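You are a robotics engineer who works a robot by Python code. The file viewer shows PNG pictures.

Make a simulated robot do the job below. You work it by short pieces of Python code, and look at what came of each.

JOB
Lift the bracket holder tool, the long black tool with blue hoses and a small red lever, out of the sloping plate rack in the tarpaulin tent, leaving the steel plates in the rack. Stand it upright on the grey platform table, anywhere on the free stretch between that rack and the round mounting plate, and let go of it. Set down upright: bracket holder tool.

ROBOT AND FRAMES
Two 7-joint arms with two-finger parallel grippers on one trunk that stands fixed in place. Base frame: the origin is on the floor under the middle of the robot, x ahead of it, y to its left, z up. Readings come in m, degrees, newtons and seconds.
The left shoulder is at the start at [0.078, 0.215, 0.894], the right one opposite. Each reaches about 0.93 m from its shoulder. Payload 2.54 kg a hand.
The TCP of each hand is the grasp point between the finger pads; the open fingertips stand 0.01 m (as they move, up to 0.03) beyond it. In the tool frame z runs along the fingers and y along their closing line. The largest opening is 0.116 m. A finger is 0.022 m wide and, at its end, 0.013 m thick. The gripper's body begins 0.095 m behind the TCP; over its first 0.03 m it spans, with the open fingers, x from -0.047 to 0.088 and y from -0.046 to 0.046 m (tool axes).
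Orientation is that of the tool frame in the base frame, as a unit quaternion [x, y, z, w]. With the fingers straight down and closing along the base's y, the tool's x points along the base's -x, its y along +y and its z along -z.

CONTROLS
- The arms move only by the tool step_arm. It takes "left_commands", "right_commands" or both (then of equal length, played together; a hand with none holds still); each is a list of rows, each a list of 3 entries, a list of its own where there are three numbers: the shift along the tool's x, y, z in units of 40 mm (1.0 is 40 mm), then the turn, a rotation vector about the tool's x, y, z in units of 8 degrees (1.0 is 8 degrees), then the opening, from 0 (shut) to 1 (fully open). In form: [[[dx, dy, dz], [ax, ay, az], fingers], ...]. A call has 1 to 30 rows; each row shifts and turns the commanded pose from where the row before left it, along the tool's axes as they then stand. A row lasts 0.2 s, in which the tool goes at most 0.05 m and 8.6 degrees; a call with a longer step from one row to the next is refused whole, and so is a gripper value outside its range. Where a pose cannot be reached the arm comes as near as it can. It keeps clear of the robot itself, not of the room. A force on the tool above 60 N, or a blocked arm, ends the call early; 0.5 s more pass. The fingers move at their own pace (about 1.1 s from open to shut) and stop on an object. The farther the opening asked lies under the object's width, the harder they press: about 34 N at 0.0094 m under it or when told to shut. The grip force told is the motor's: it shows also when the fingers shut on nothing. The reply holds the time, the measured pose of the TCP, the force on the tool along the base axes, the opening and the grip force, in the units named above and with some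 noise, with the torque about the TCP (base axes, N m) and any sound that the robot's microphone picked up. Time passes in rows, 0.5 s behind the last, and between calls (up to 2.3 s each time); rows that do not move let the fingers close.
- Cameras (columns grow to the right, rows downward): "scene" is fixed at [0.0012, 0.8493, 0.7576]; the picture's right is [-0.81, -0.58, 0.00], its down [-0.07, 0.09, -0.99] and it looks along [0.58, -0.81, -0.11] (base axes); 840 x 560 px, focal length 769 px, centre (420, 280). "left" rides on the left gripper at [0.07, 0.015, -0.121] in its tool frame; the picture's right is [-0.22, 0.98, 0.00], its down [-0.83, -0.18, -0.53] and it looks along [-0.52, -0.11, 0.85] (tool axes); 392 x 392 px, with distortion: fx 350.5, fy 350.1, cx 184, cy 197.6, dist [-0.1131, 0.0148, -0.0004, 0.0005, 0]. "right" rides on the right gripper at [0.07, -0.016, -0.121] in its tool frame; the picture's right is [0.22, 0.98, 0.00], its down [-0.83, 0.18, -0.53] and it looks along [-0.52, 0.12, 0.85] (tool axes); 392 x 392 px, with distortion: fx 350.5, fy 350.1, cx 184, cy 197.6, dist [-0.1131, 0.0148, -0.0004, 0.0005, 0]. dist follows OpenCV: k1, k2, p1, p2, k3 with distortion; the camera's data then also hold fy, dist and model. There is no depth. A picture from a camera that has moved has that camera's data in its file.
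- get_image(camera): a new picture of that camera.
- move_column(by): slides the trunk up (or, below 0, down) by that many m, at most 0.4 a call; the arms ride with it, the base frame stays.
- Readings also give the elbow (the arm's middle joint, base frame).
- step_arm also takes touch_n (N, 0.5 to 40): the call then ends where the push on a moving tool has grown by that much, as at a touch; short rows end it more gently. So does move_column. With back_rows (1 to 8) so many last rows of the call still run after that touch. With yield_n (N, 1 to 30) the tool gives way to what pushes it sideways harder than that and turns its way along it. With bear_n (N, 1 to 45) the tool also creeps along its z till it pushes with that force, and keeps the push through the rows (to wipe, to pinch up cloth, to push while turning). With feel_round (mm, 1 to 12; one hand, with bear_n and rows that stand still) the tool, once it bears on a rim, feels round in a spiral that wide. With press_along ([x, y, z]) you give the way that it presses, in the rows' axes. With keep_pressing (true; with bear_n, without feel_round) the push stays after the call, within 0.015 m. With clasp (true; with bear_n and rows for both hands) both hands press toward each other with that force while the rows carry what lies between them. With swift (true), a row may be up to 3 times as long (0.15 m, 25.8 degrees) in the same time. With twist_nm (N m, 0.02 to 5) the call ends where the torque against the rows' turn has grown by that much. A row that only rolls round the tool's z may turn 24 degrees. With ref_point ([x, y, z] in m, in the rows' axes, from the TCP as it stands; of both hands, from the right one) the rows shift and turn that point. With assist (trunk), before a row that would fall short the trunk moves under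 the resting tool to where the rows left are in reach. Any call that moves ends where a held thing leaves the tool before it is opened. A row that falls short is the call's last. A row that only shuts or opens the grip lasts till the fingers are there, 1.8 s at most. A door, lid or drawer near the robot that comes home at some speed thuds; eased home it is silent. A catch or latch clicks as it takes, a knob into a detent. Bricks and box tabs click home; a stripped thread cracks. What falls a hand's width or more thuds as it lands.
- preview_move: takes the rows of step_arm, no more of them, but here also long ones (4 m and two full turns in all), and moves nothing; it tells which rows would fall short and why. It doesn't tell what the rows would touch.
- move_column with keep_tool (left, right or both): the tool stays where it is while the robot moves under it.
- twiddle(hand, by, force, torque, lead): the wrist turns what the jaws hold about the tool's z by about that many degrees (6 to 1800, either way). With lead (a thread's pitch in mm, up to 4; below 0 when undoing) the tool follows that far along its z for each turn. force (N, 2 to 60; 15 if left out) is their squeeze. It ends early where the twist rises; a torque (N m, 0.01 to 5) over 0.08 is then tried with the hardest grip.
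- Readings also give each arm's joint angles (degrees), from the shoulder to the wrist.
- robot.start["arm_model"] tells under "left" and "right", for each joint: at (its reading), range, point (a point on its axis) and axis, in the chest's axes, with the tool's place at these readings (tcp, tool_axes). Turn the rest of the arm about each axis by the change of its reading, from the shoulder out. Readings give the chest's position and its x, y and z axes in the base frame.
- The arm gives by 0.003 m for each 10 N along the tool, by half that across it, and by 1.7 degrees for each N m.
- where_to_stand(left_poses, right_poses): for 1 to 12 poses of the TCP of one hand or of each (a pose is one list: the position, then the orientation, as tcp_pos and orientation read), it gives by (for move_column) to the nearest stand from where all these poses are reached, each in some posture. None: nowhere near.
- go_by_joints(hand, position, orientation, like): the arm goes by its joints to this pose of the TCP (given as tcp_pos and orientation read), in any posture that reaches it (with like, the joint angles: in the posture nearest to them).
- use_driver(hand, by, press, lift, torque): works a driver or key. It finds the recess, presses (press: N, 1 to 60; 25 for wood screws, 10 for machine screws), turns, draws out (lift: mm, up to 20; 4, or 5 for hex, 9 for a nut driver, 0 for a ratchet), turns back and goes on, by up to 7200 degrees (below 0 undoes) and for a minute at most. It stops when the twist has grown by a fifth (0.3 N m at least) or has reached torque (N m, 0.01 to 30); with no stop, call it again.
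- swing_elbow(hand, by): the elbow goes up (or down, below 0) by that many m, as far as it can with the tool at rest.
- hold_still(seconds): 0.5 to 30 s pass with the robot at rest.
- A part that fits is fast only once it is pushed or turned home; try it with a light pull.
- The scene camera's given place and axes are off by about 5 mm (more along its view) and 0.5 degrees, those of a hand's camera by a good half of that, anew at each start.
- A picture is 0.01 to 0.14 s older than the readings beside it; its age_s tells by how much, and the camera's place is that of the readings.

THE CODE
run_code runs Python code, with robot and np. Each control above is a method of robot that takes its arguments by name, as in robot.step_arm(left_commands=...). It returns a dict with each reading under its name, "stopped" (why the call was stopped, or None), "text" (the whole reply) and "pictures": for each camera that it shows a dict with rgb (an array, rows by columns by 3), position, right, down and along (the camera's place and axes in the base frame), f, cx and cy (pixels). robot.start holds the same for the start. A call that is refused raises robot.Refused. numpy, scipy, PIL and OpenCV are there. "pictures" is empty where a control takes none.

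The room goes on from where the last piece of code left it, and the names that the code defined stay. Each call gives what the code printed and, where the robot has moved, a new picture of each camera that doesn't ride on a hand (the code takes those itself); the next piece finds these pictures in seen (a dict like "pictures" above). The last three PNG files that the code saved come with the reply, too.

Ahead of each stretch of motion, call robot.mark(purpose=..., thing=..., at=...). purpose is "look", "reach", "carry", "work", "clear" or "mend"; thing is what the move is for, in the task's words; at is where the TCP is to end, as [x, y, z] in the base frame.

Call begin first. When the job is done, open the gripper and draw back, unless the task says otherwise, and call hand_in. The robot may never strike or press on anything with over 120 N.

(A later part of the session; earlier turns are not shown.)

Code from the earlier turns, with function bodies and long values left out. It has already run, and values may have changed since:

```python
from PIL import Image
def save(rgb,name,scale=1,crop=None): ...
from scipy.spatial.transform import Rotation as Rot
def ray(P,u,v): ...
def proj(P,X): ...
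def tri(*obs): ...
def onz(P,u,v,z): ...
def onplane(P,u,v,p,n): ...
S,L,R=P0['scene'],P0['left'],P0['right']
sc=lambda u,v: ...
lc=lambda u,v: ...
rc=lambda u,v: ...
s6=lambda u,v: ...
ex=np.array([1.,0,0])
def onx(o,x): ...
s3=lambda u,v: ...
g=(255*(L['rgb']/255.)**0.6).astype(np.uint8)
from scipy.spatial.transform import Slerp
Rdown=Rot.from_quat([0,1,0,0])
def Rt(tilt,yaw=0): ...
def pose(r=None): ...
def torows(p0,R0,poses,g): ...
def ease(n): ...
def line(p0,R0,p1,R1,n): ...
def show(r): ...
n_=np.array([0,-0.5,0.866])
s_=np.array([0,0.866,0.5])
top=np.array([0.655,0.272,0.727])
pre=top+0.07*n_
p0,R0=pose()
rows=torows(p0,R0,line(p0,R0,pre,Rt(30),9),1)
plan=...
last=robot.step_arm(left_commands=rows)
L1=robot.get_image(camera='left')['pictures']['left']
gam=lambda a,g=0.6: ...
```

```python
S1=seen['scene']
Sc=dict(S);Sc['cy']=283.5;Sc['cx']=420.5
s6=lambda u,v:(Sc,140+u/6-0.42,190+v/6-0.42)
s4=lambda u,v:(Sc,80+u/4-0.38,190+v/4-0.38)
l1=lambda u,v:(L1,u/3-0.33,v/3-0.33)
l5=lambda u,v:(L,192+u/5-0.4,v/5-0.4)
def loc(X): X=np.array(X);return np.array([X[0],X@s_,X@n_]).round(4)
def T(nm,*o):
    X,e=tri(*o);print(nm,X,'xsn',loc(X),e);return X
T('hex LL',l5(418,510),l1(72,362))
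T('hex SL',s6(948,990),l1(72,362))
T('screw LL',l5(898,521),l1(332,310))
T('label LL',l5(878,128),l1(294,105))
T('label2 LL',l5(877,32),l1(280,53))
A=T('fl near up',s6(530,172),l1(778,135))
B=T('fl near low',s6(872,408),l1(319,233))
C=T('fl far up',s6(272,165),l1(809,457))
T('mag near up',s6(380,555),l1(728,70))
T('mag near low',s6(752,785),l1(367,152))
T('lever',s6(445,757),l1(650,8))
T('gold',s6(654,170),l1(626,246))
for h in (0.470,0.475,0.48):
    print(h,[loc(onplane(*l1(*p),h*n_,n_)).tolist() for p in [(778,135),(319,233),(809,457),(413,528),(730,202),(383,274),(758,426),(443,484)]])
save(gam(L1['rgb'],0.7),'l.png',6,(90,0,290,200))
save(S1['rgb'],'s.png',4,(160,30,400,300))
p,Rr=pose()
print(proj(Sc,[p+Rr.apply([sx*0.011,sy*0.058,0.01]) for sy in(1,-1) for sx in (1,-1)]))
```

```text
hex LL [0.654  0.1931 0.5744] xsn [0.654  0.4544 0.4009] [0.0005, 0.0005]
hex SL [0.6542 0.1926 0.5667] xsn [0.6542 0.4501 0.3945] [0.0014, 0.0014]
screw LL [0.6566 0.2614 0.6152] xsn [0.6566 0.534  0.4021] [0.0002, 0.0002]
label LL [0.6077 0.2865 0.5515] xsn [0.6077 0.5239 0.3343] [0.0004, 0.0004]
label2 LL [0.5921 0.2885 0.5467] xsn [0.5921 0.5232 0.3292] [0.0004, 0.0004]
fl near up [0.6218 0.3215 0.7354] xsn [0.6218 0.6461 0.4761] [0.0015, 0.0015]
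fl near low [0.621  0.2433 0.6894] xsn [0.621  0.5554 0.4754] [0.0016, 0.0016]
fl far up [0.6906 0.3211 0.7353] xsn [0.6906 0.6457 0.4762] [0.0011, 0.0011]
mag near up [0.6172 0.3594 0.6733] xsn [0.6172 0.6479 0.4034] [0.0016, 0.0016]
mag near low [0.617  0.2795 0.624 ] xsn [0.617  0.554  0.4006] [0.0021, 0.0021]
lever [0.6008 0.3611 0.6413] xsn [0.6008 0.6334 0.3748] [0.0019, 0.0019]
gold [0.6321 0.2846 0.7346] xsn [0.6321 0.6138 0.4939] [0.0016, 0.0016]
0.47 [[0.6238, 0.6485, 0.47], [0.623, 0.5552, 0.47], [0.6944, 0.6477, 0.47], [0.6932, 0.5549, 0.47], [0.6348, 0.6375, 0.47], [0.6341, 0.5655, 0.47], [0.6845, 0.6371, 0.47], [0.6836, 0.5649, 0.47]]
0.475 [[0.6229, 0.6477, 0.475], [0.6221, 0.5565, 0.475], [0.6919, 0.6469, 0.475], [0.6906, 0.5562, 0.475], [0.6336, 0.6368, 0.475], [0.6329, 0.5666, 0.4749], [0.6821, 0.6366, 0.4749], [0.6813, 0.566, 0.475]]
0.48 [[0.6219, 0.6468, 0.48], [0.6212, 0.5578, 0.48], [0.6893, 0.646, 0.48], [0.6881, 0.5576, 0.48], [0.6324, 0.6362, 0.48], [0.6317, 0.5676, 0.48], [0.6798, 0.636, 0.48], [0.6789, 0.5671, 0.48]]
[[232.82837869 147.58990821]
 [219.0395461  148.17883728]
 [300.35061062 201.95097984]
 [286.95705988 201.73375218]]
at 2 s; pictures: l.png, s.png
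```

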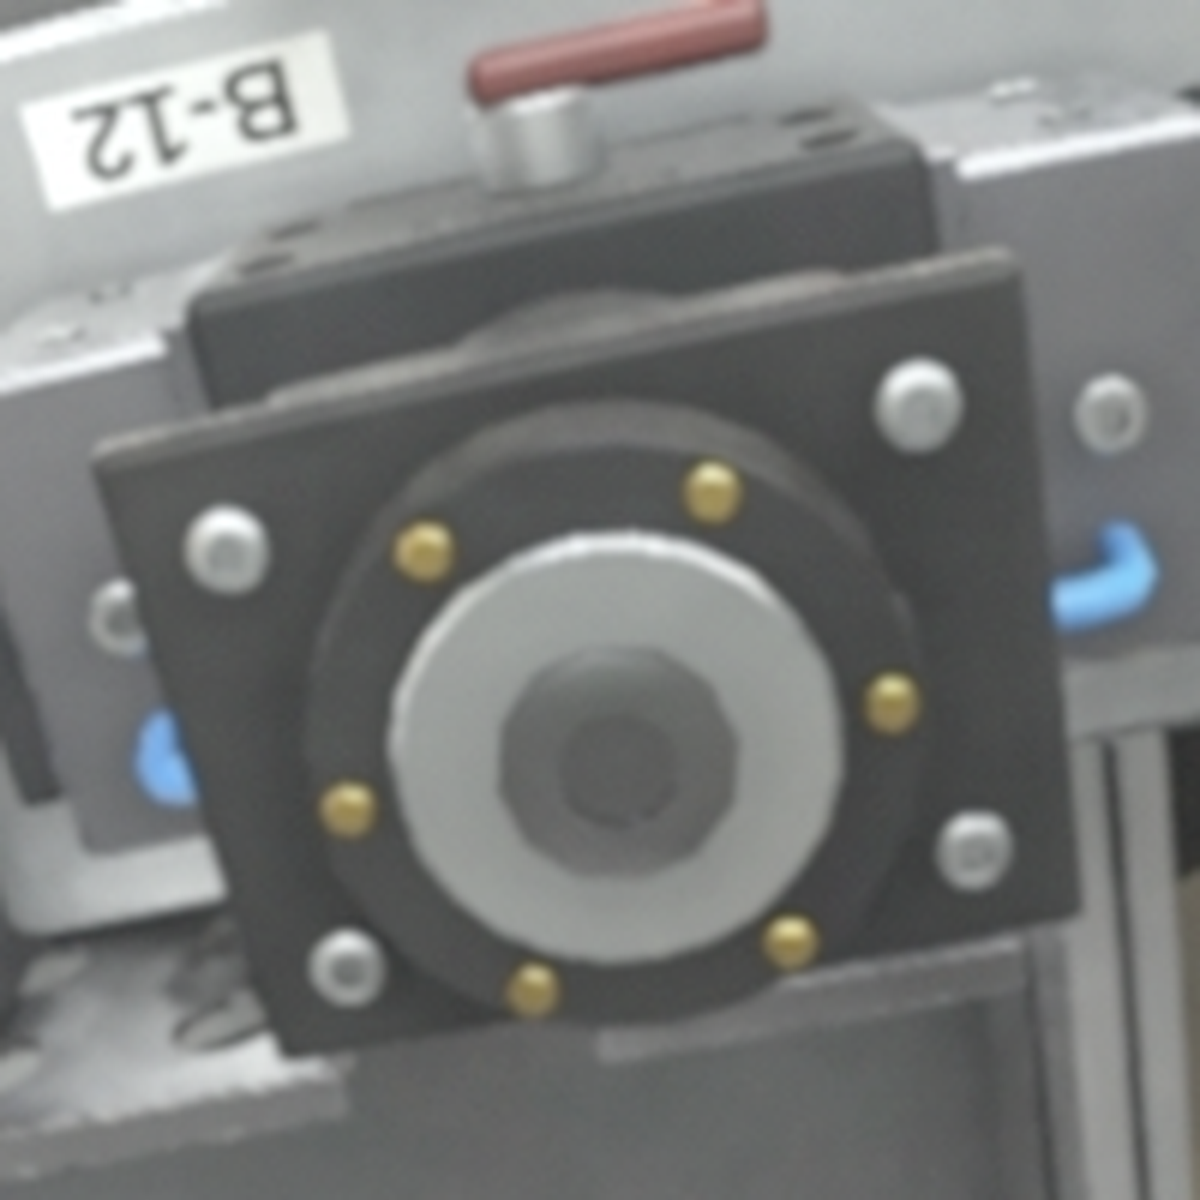

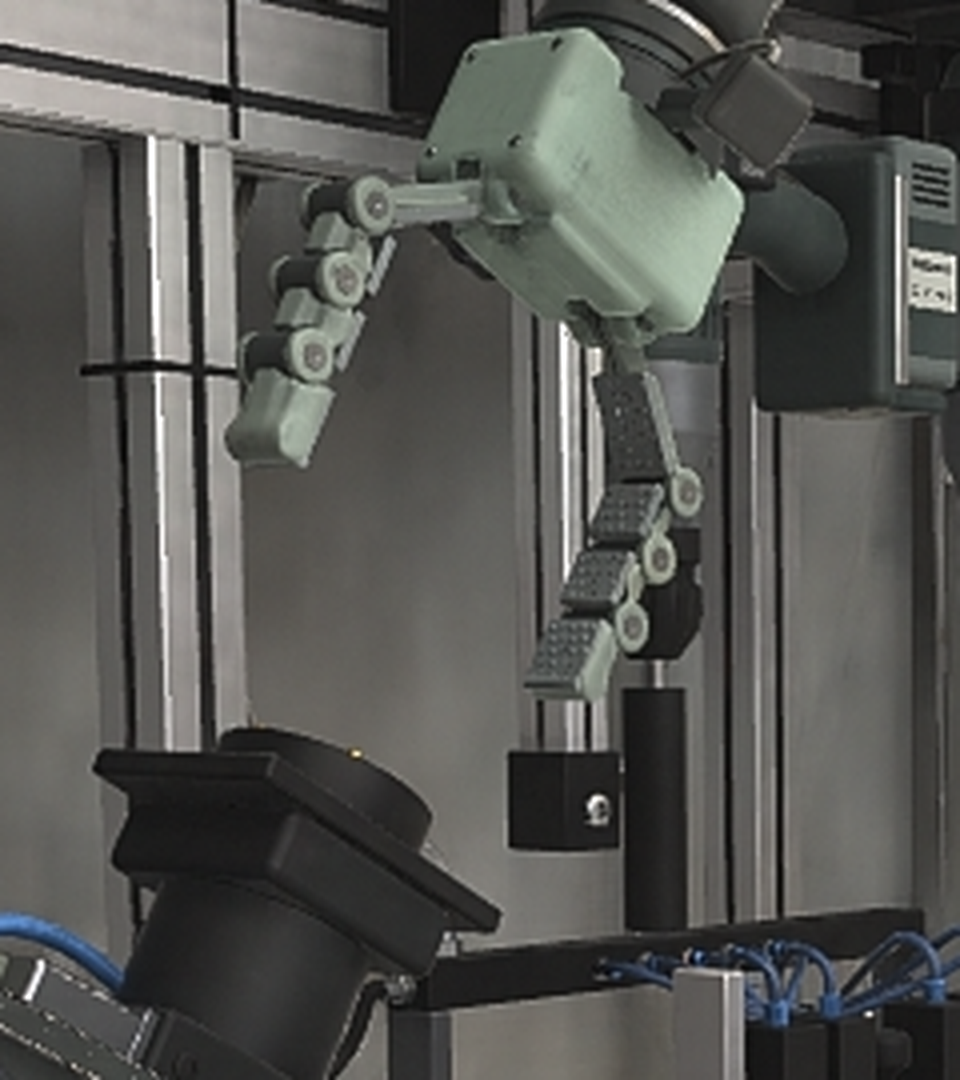

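```python
s_=np.array([0,np.cos(np.pi/6),0.5]);n_=np.array([0,-0.5,np.cos(np.pi/6)])
W=lambda x,s,n:x*ex+s*s_+n*n_
gp=W(0.6565,0.601,0.479)
robot.mark(purpose="reach",thing="bracket holder tool",at=gp.round(3).tolist())
p0,R0=pose()
rows=torows(p0,R0,line(p0,R0,gp,Rt(30,-0.2),7),1)+[[[0,0,0],[0,0,0],0]]
last=robot.step_arm(left_commands=rows);show(last)
print(loc(pose()[0]))
L2=robot.get_image(camera='left')['pictures']['left']
S2=robot.get_image(camera='scene')['pictures']['scene']
save(gam(L2['rgb'],0.7),'l.png',2.5)
save(gam(S2['rgb'],0.7),'s.png',4,(130,100,390,400))
```

```text
{'stopped': None, 'time': 5.3, 'left_tcp_pos': [0.6548, 0.2779, 0.7153], 'left_orientation': [0.003, 0.966, 0.258, -0.002], 'left_wrist_force': [0.8, -5.1, 0.7], 'left_wrist_torque': [0.05, 0.02, 0.2], 'left_grip_width': 0.0935, 'left_grip_force': 33.5, 'left_joint angles': [110.4, 25.7, -121.7, 72.2, -88.0, 94.7, -140.2], 'left_elbow': [0.3834, 0.3512, 0.9961], "left joints allow a turn about the tool's z of": [30.0, -310.0], 'chest position': [0.0476, -0.0001, 0.8944]}
[0.6548 0.5983 0.4805]
at 5 s; pictures: scene, l.png, s.png
```

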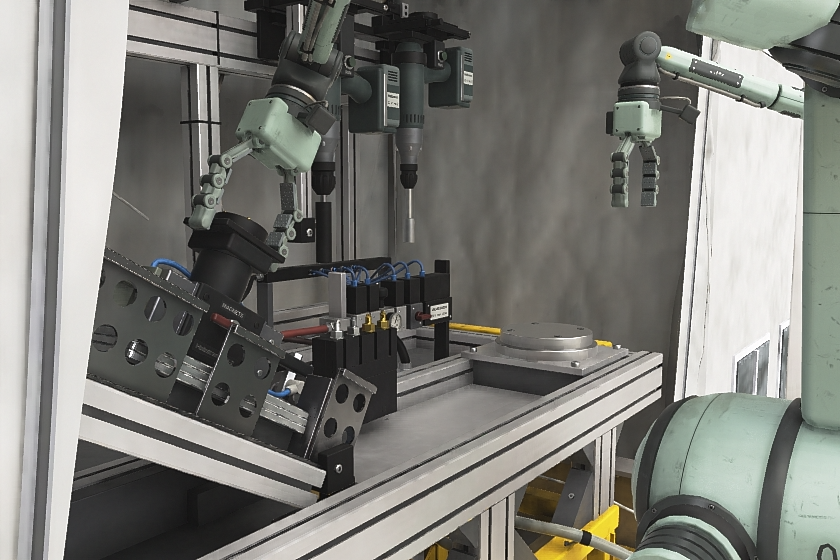

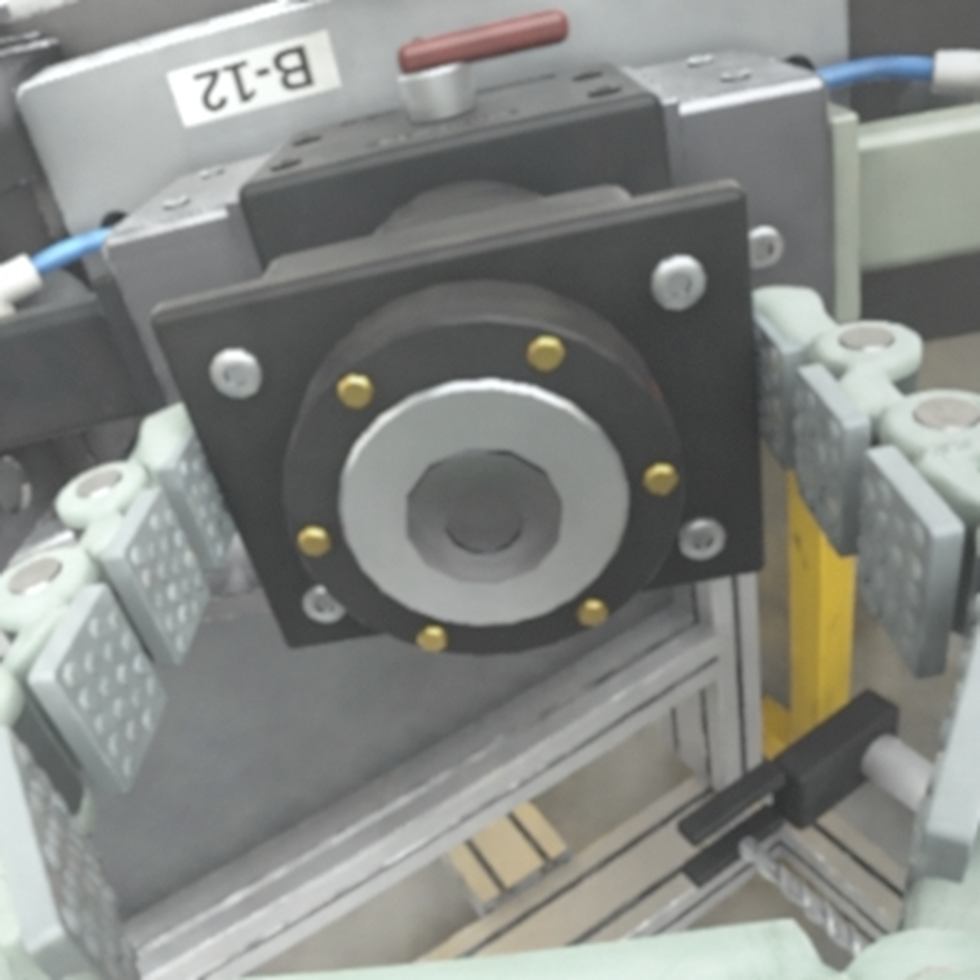

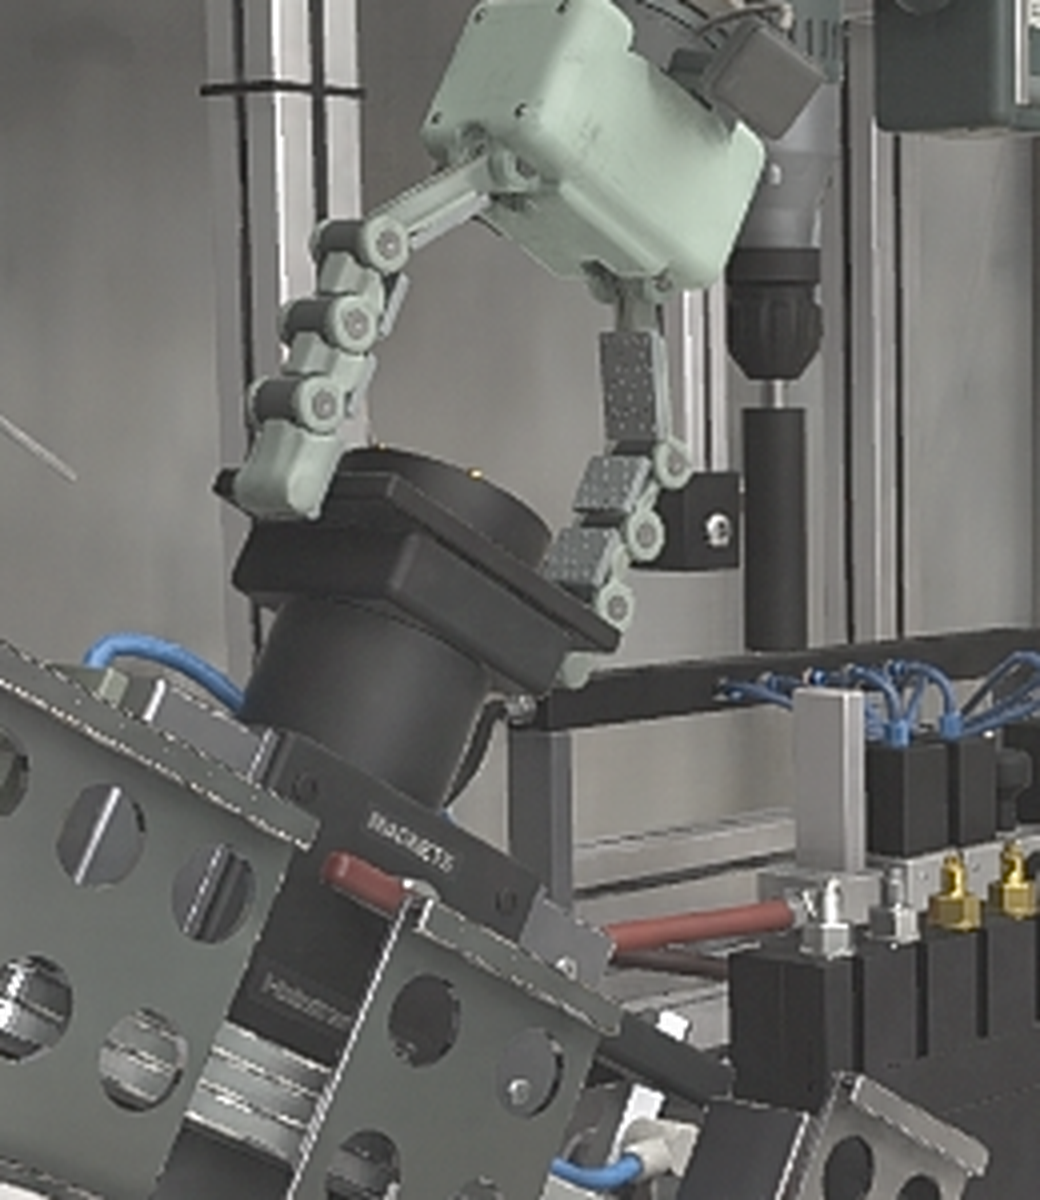

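```python
pg,Rg=pose()
up1=pg+0.03*n_+0.004*s_
robot.mark(purpose="carry",thing="bracket holder tool",at=up1.round(3).tolist())
rows=torows(pg,Rg,line(pg,Rg,up1,Rg,5),0)
last=robot.step_arm(left_commands=rows);show(last)
print(loc(pose()[0]),last['text'][-300:])
L3=robot.get_image(camera='left')['pictures']['left']
S3=robot.get_image(camera='scene')['pictures']['scene']
save(gam(L3['rgb'],0.7),'l.png',2.5)
save(gam(S3['rgb'],0.7),'s.png',4,(100,140,390,460))
```

```text
{'stopped': None, 'time': 6.7, 'left_tcp_pos': [0.6563, 0.2752, 0.7298], 'left_orientation': [0.004, 0.969, 0.247, -0.008], 'left_wrist_force': [0.4, 5.8, -29.2], 'left_wrist_torque': [-0.72, 0.02, 0.01], 'left_grip_width': 0.0935, 'left_grip_force': 33.9, 'left_joint angles': [111.5, 25.9, -120.5, 71.4, -86.6, 96.2, -141.6], 'left_elbow': [0.3827, 0.352, 1.0023], "left joints allow a turn about the tool's z of": [30.0, -310.0], 'chest position': [0.0497, 0.0007, 0.8938]}
[0.6563 0.6032 0.4944] 1.4, 116.0, -84.6, 107.1, -139.6]
right_elbow: [0.1796, -0.5508, 0.8857]
left joints allow a turn about the tool's z of: [30.0, -310.0]
trunk travel left (down, up): [-0.131, 0.158]
chest position: [0.0497, 0.0007, 0.8938]
chest axes: [[1.0, 0.0, -0.0032], [0.0, 1.0, -0.0018], [0.0032, 0.0018, 1.0]]
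at 7 s; pictures: scene, l.png, s.png
```

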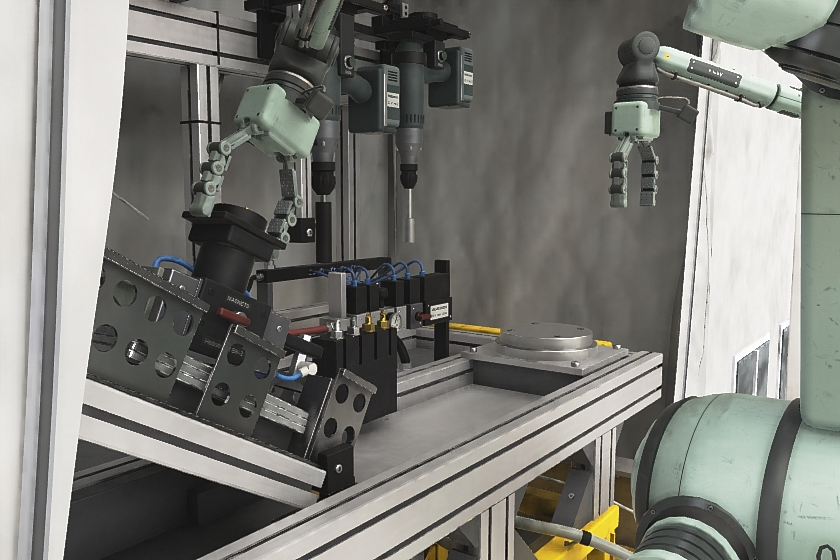

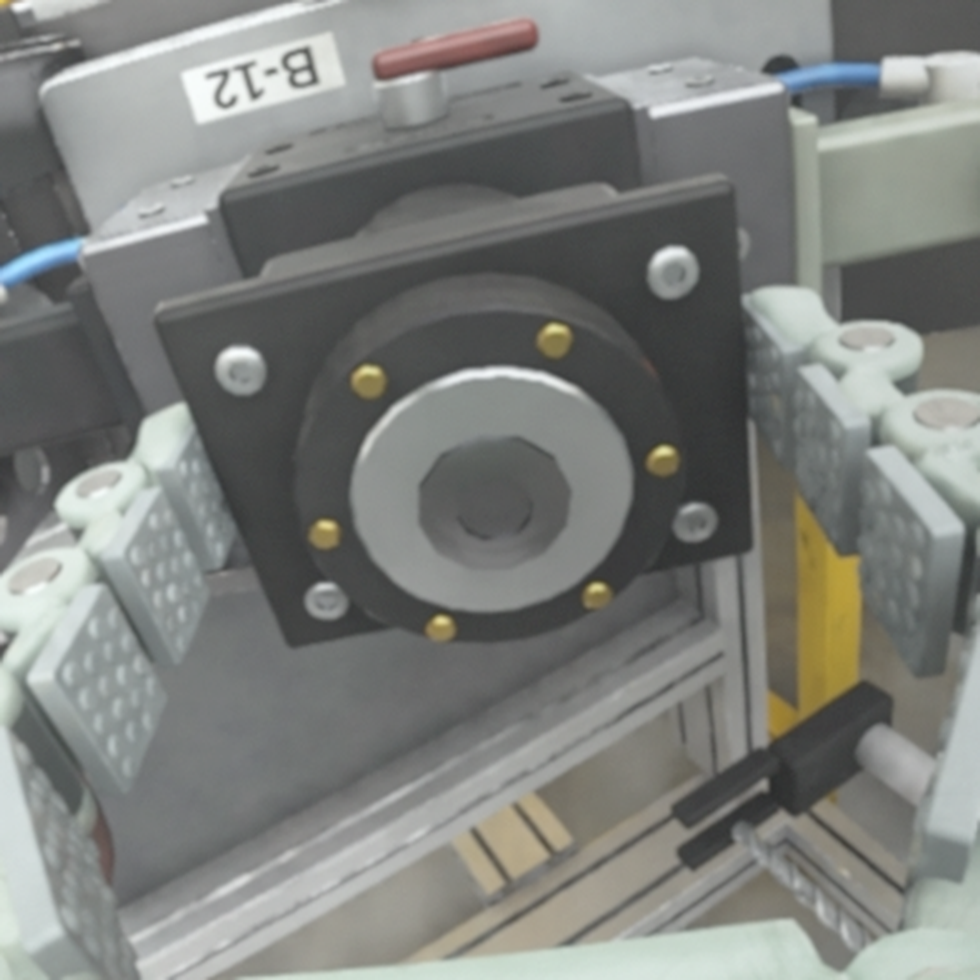

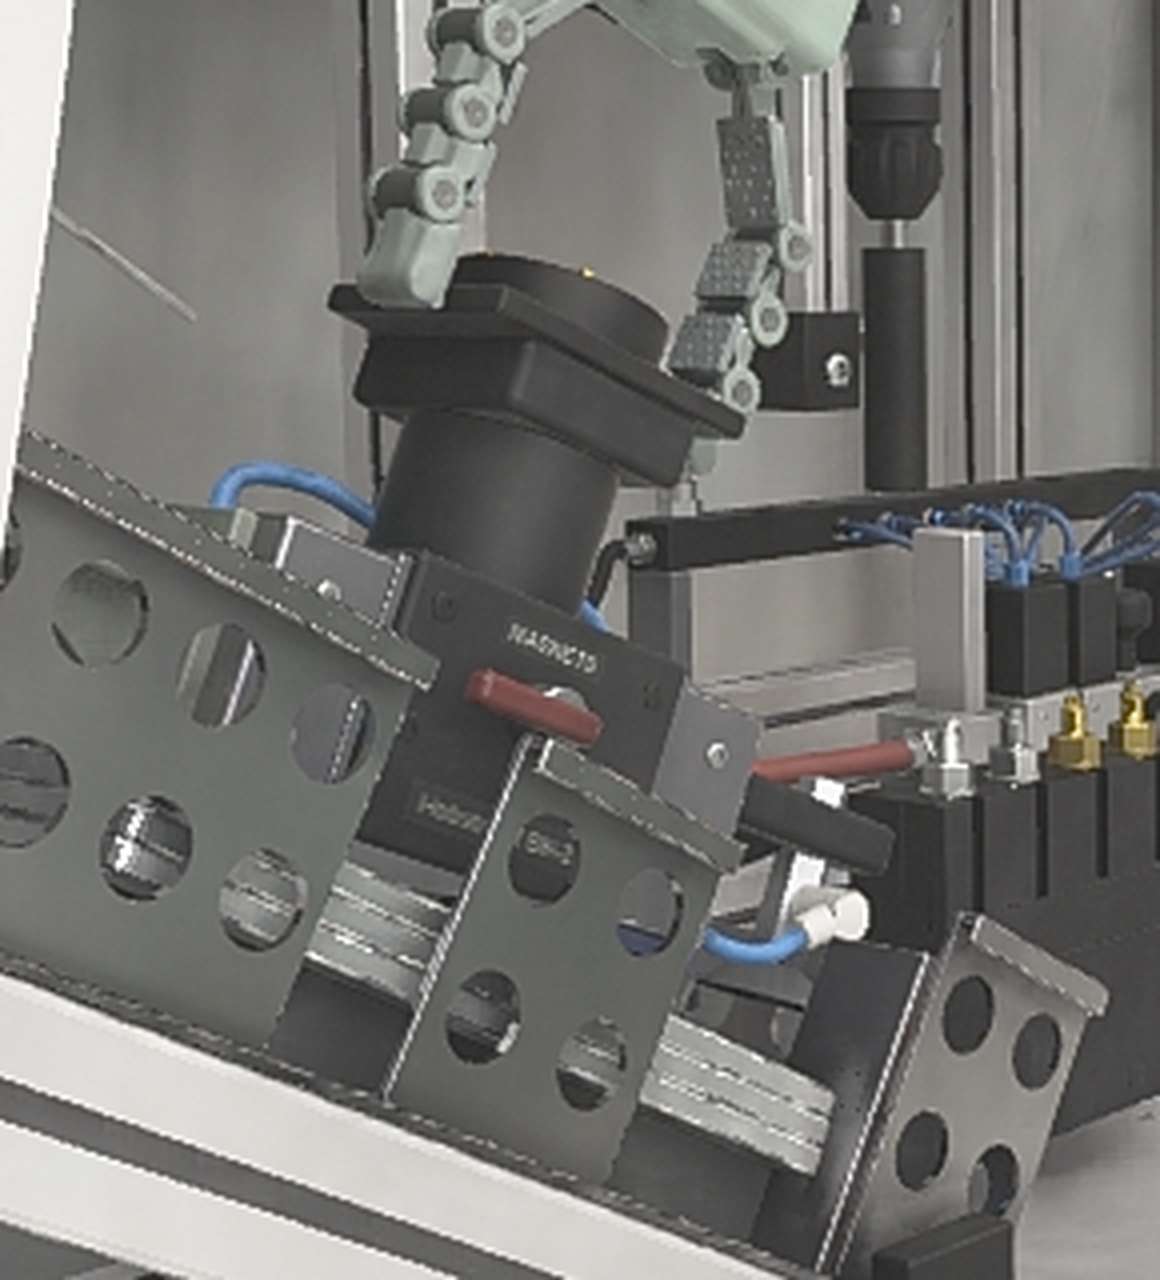

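```python
last=robot.hold_still(seconds=0.5);show(last);print(loc(pose()[0]))
L4=robot.get_image(camera='left')['pictures']['left']
S4=robot.get_image(camera='scene')['pictures']['scene']
def pair(a,b,crop,k,name,g=0.6):
    ims=[Image.fromarray(gam(x,g)).crop(crop) for x in (a,b)]
    ims=[i.resize((i.width*k,i.height*k),Image.LANCZOS) for i in ims]
    o=Image.new('RGB',(ims[0].width*2,ims[0].height));o.paste(ims[0],(0,0));o.paste(ims[1],(ims[0].width,0));o.save(name)
pair(S2['rgb'],S4['rgb'],(85,240,245,430),5,'a.png')
pair(S2['rgb'],S4['rgb'],(200,290,350,450),5,'b.png')
pair(L2['rgb'],L4['rgb'],(0,0,392,300),2,'c.png')
```

```text
{'stopped': None, 'time': 7.2, 'left_tcp_pos': [0.6563, 0.2751, 0.7298], 'left_orientation': [0.004, 0.969, 0.247, -0.008], 'left_wrist_force': [-0.1, 5.0, -27.6], 'left_mean force': [0.14, 5.76, -28.84], 'left_wrist_torque': [-0.68, 0.02, -0.04], 'left_grip_width': 0.0942, 'left_grip_force': 34.5, 'left_joint angles': [111.5, 25.8, -120.5, 71.5, -86.6, 96.2, -141.5], 'left_elbow': [0.3827, 0.352, 1.0023], 'chest position': [0.0497, 0.0007, 0.8939]}
[0.6563 0.6031 0.4945]
at 7 s; pictures: scene, a.png, b.png, c.png
```

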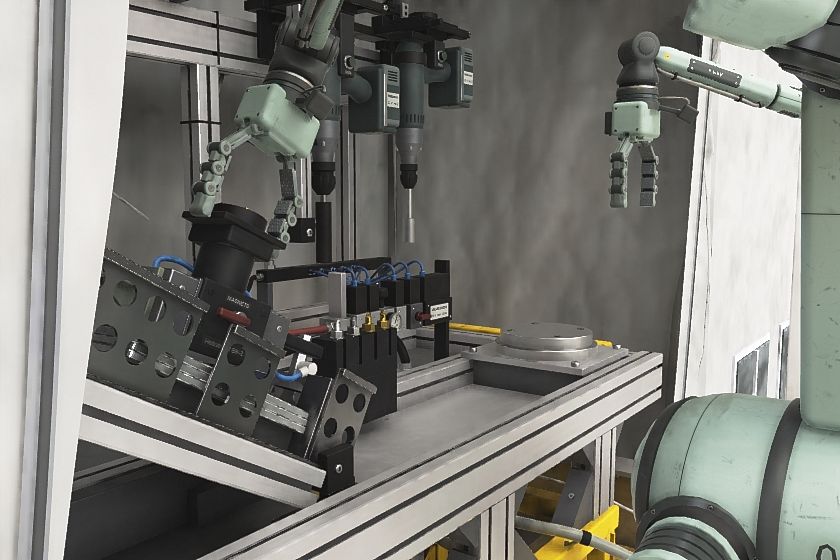

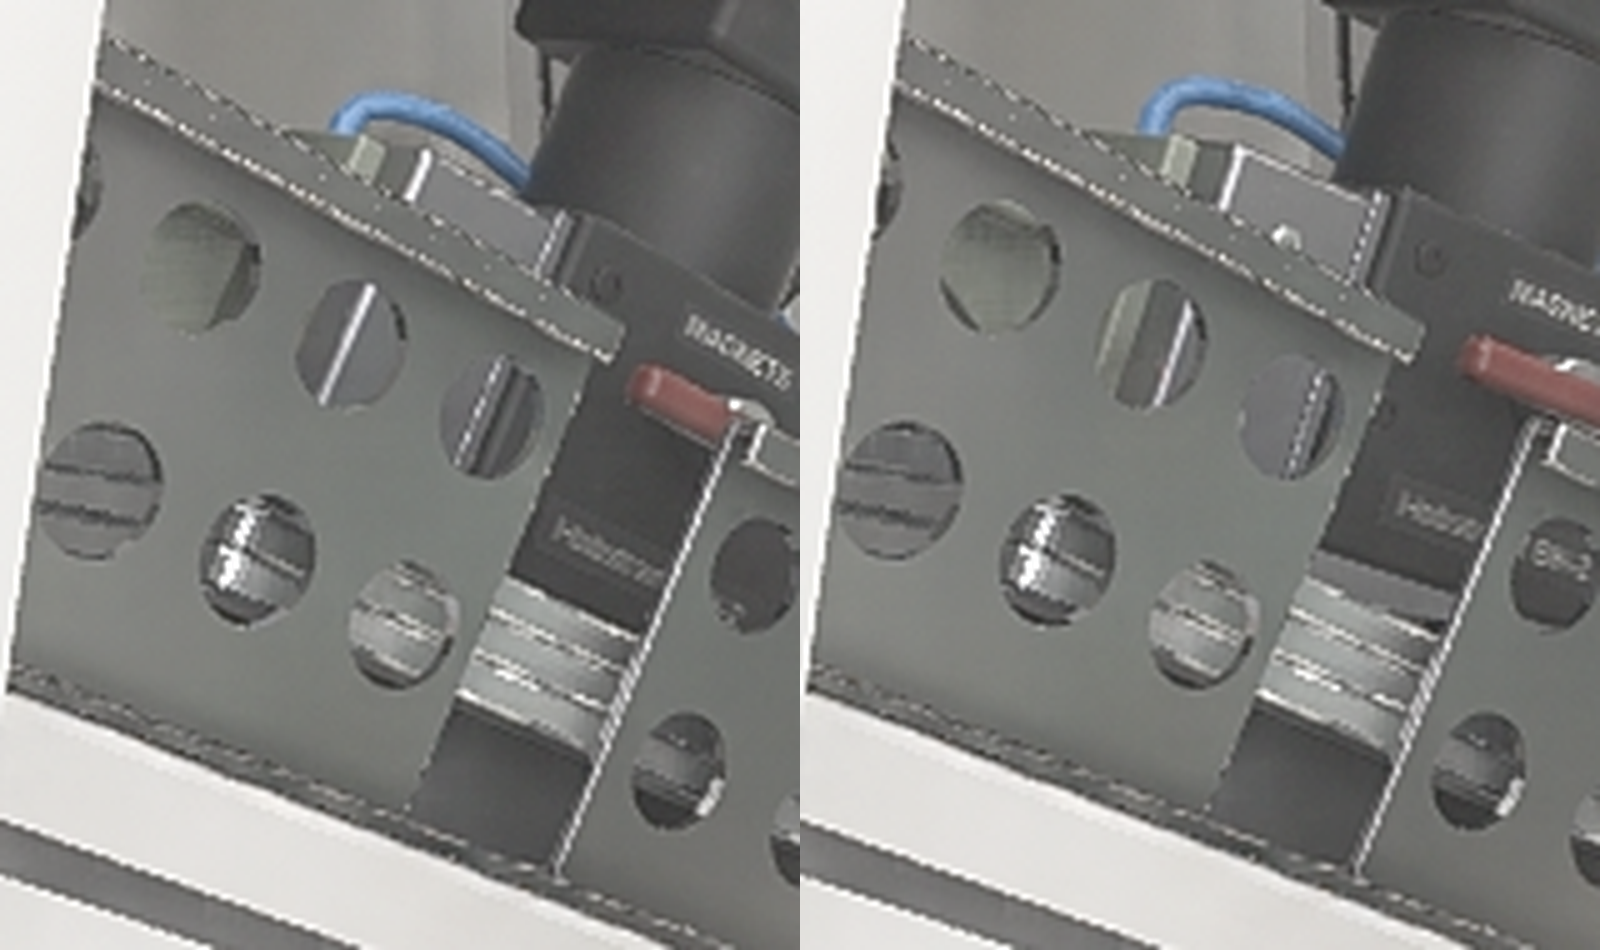

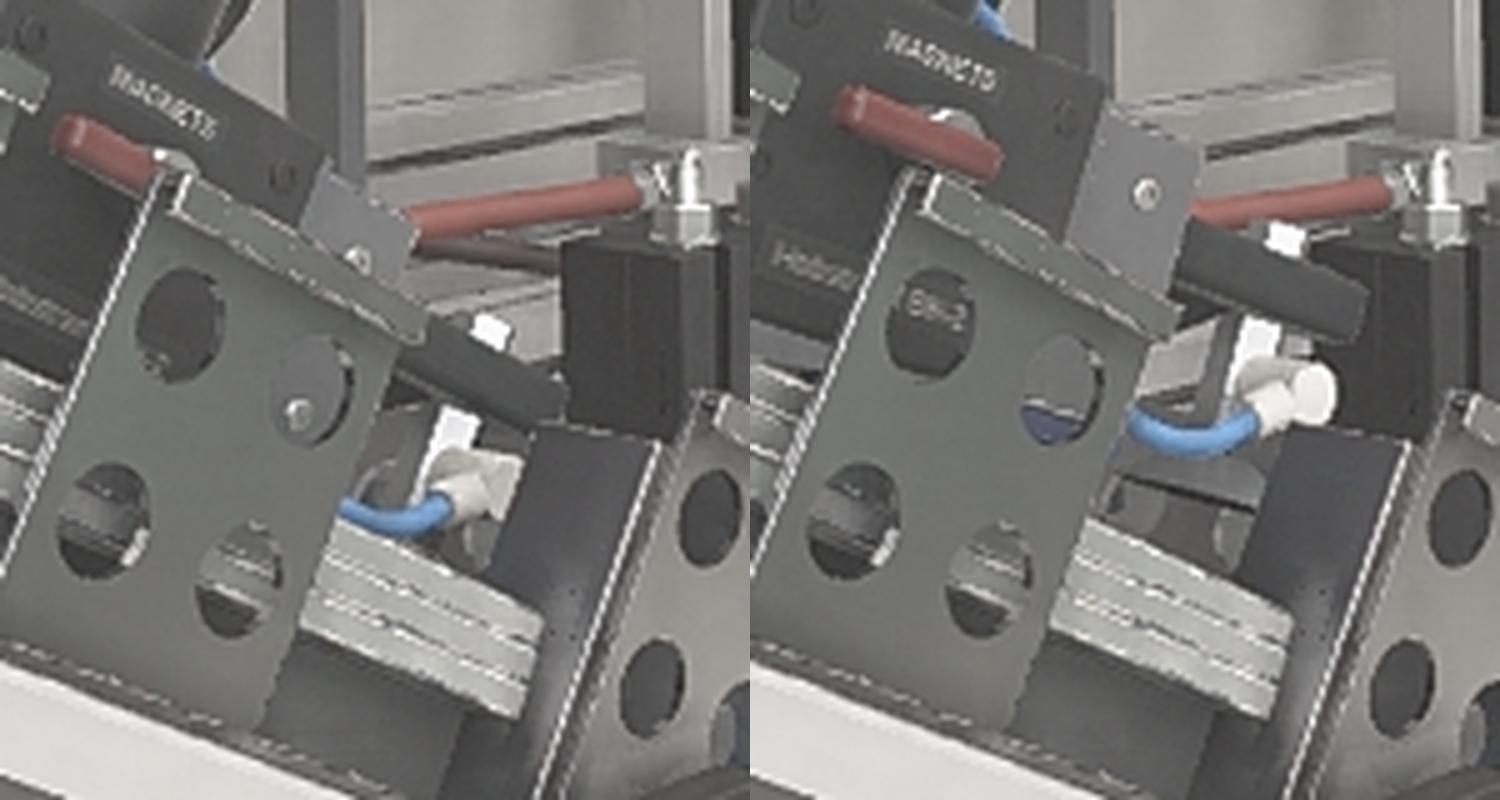

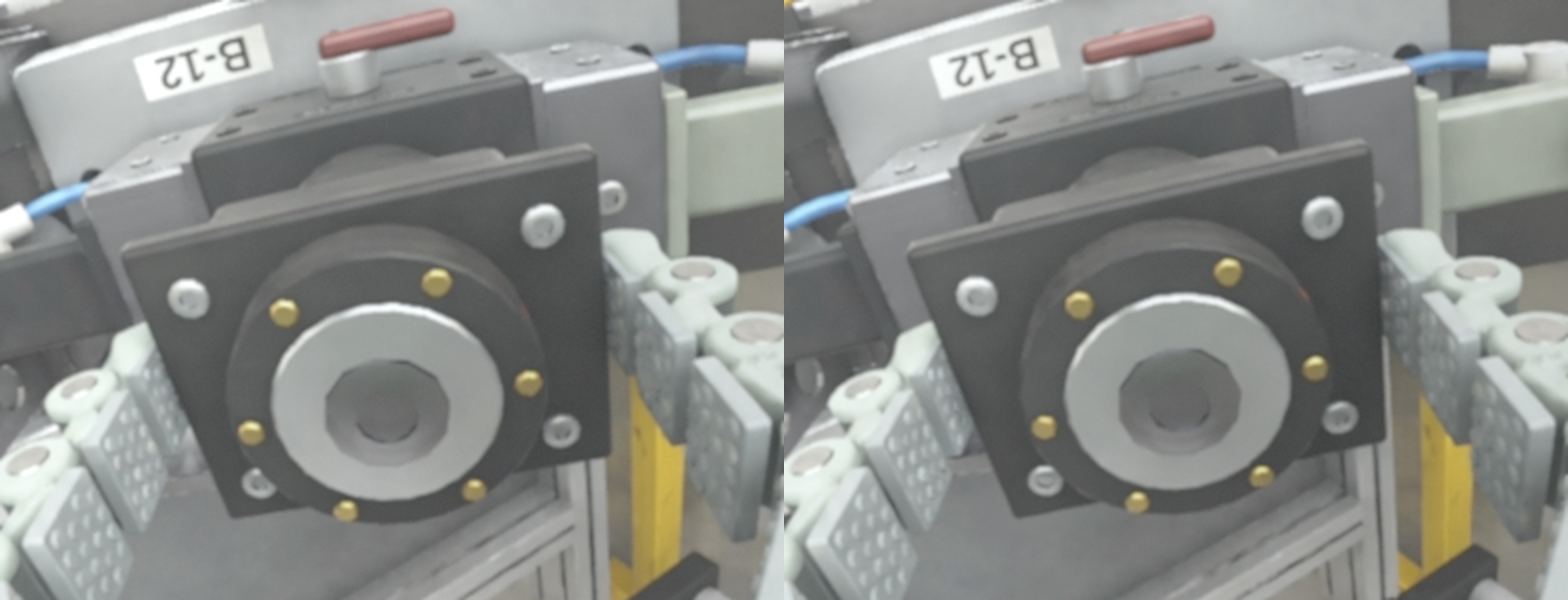

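```python
l2=lambda u,v:(L2,u/2.5-0.3,v/2.5-0.3)
l3=lambda u,v:(L3,u/2.5-0.3,v/2.5-0.3)
feat={'g1':((626,246),(546,353),(554,340)),'g2':((482,275),(355,391),(369,381)),'g3':((444,404),(313,541),(325,534)),'g4':((537,494),(431,638),(440,628)),'g5':((665,470),(593,612),(597,596)),'g6':((716,351),(660,479),(662,460)),
'b1':((730,202),(679,282),(673,272)),'b2':((383,274),(236,373),(241,370)),'b3':((758,426),(702,538),(695,521)),'b4':((443,484),(322,603),(326,600)),
'm1':((728,70),(660,97),(631,101)),'m2':((367,152),(243,190),(221,197)),'h1':((682,68),(604,91),(573,96)),'h2':((403,131),(285,164),(261,171)),'s1':((803,58),(735,75),(699,81)),'s2':((302,166),(176,203),(152,210))}
Xs=[];uv=[]
for k,(a,b,c) in feat.items():
    Xs.append(T(k,l1(*a),l2(*b)));uv.append(l3(*c)[1:])
Xs=np.array(Xs);uv=np.array(uv)
from scipy.optimize import least_squares
c0=W(0.6565,0.601,0.476)
sf=[(W(0.6218,0.6461,0.4761),(100+505/4,140+285/4)),(W(0.621,0.5554,0.4754),(100+747/4,140+416/4)),(W(0.6542,0.4501,0.3945),(100+828/4,140+793/4))]
sf0=[s6(530,172)[1:],s6(872,408)[1:],s6(948,990)[1:]]
def mv(q,X): return Rot.from_rotvec(q[:3]).apply(X-c0)+c0+q[3:]
def res(q):
    r=(proj(L3,mv(q,Xs))-uv).ravel().tolist()
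    for (X,u1),u0 in zip(sf,sf0): r+=((proj(Sc,mv(q,X))-proj(Sc,X))[0]-(np.array(u1)-0.38-u0)).tolist()
    return r
o=least_squares(res,np.zeros(6));q3=o.x;print(np.degrees(q3[:3]),loc(q3[3:]),np.abs(o.fun).max())
T('plate corner',l5(610,25),l1(137,68),l2(18,98))
T('label',l5(878,128),l1(294,105),l2(184,127))
T('labelb',l1(444,68),l2(341,89))
T('endwall top far',l5(215,832),l1(40,592))
T('stop far',l5(558,690),l1(210,457))
T('stop near',l5(540,205),l1(97,175))
for p in [(918,20),(935,335),(285,468),(137,68)]: print(loc(onplane(*l1(*p),0.33*n_,n_)))
save(gam(L1['rgb'],0.5),'a.png',6,(0,0,150,210))
save(gam(L1['rgb'],0.5),'b.png',6,(242,0,392,190))
acc=np.mean([robot.get_image(camera='scene')['pictures']['scene']['rgb'] for i in range(6)],0)
save(gam(acc,0.55),'c.png',9,(240,320,360,430))
```

```text
g1 [0.6344 0.289  0.7313] xsn [0.6344 0.6159 0.4888] [0.0007, 0.0007]
g2 [0.6352 0.2664 0.7145] xsn [0.6352 0.588  0.4856] [0.0007, 0.0007]
g3 [0.6589 0.2539 0.7083] xsn [0.6589 0.574  0.4865] [0.0006, 0.0006]
g4 [0.682  0.2653 0.7166] xsn [0.682  0.5881 0.4879] [0.0005, 0.0005]
g5 [0.6813 0.2884 0.7315] xsn [0.6813 0.6155 0.4893] [0.0007, 0.0007]
g6 [0.6576 0.2999 0.739 ] xsn [0.6576 0.6292 0.49  ] [0.0005, 0.0005]
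b1 [0.6328 0.313  0.7321] xsn [0.6328 0.6371 0.4775] [0.0006, 0.0006]
b2 [0.6349 0.2556 0.6883] xsn [0.6349 0.5655 0.4683] [0.0006, 0.0006]
b3 [0.6832 0.3158 0.7279] xsn [0.6832 0.6374 0.4725] [0.0006, 0.0006]
b4 [0.6836 0.2544 0.69  ] xsn [0.6836 0.5653 0.4704] [0.0005, 0.0005]
m1 [0.6144 0.3435 0.6968] xsn [0.6144 0.6459 0.4317] [0.0004, 0.0004]
m2 [0.6209 0.2867 0.6079] xsn [0.6209 0.5522 0.3831] [0.0003, 0.0003]
h1 [0.6133 0.3422 0.6817] xsn [0.6133 0.6372 0.4193] [0.0007, 0.0007]
h2 [0.619  0.3005 0.6028] xsn [0.619  0.5616 0.3718] [0.0003, 0.0003]
s1 [0.6207 0.3883 0.6706] xsn [0.6207 0.6716 0.3866] [0.0004, 0.0004]
s2 [0.6217 0.2737 0.5868] xsn [0.6217 0.5304 0.3713] [0.0003, 0.0003]
[-5.69660819  0.83610175  0.41869888] [0.0016 0.0047 0.0106] 2.565444207294263
plate corner [0.586  0.2506 0.5154] xsn [0.586  0.4747 0.321 ] [0.0008, 0.0014, 0.0008]
label [0.6086 0.2903 0.5431] xsn [0.6086 0.523  0.3252] [0.0011, 0.0012, 0.0012]
labelb [0.6108 0.3432 0.5442] xsn [0.6108 0.5693 0.2997] [0.0008, 0.0008]
endwall top far [0.734  0.1505 0.5297] xsn [0.734  0.3952 0.3835] [0.0011, 0.0011]
stop far [0.703  0.2212 0.5566] xsn [0.703  0.4699 0.3714] [0.0005, 0.0005]
stop near [0.6085 0.2212 0.563 ] xsn [0.6085 0.4731 0.377 ] [0.0001, 0.0001]
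[0.6235 0.7193 0.33  ]
[0.7277 0.7195 0.33  ]
[0.7288 0.4778 0.33  ]
[0.5846 0.4777 0.3301]
at 7 s; pictures: a.png, b.png, c.png
```

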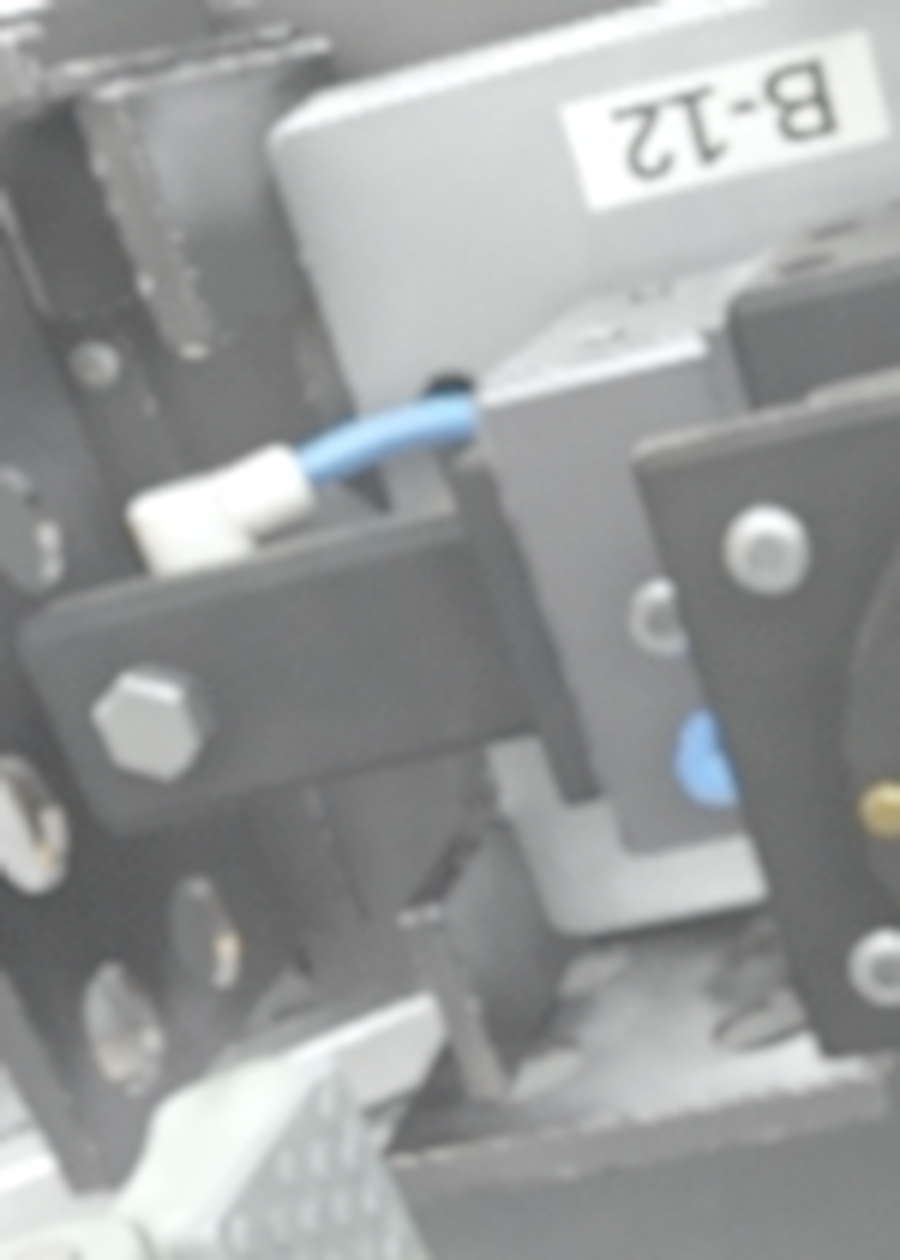

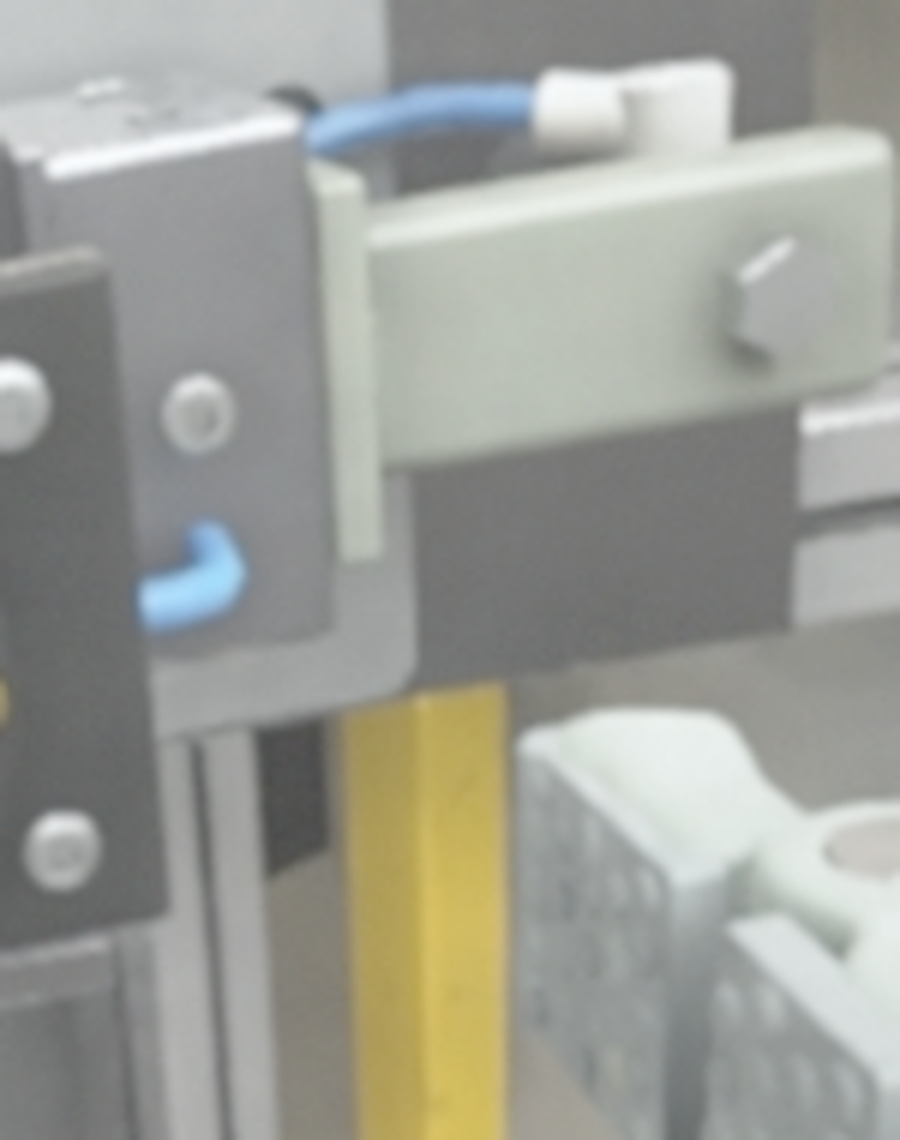

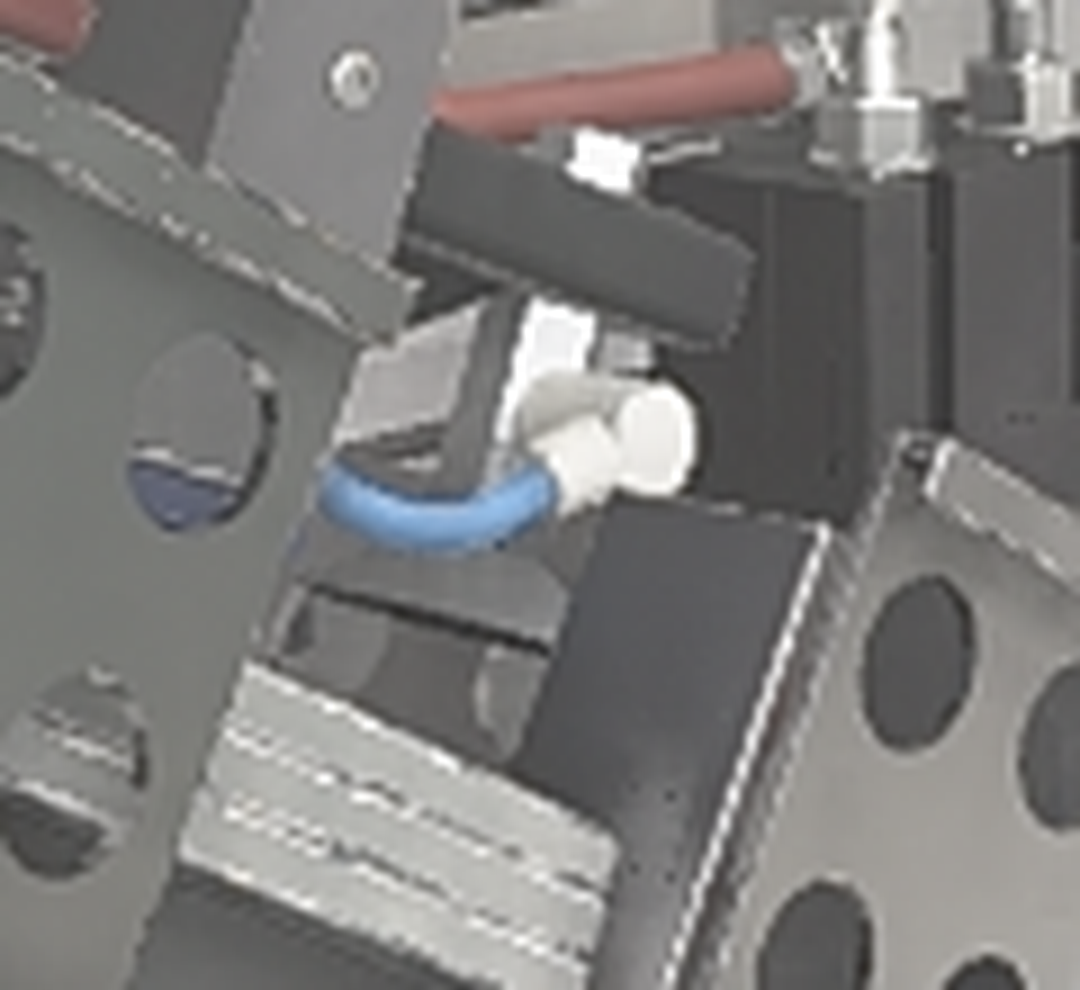

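```python
def about(p,Rr,c,deg):
    Q=Rot.from_euler('x',deg,degrees=True);return c+Q.apply(p-c),Q*Rr
p0,R0=pose()
cp=W(0.656,0.72,0.326)
p1,R1=about(p0,R0,cp,-5);p1=p1-0.004*s_
robot.mark(purpose="carry",thing="bracket holder tool",at=p1.round(3).tolist())
Z=[[0,0,0],[0,0,0],0]
last=robot.step_arm(left_commands=torows(p0,R0,line(p0,R0,p1,R1,5),0)+[Z,Z]);show(last)
print(loc(p1),loc(pose()[0]),loc(last['left_mean force']))
L5=robot.get_image(camera='left')['pictures']['left']
S5=robot.get_image(camera='scene')['pictures']['scene']
save(gam(L5['rgb'],0.7),'l.png',2.5)
save(gam(S5['rgb'],0.7),'s.png',4,(100,140,390,460))
```

```text
{'stopped': 'stopped in row 7 (left hand): the held thing left the tool; the commanded pose is now the measured one', 'time': 9.2, 'left_tcp_pos': [0.6561, 0.2669, 0.7565], 'left_orientation': [0.006, 0.977, 0.214, -0.003], 'left_wrist_force': [-0.4, -1.2, -22.5], 'left_mean force': [-1.22, -15.96, -12.83], 'left_wrist_torque': [-0.04, -0.02, 0.1], 'left_grip_width': 0.0799, 'left_grip_force': 34.0, 'left_joint angles': [113.1, 26.9, -117.7, 70.9, -84.6, 97.2, -143.3], 'left_elbow': [0.3778, 0.3573, 1.0134], "left joints allow a turn about the tool's z of": [20.0, -320.0], 'chest position': [0.0497, 0.0003, 0.8944]}
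[0.6563 0.6143 0.504 ] [0.6561 0.6094 0.5217] [ -1.22   -20.2368  -3.1311]
at 9 s; pictures: scene, l.png, s.png
```

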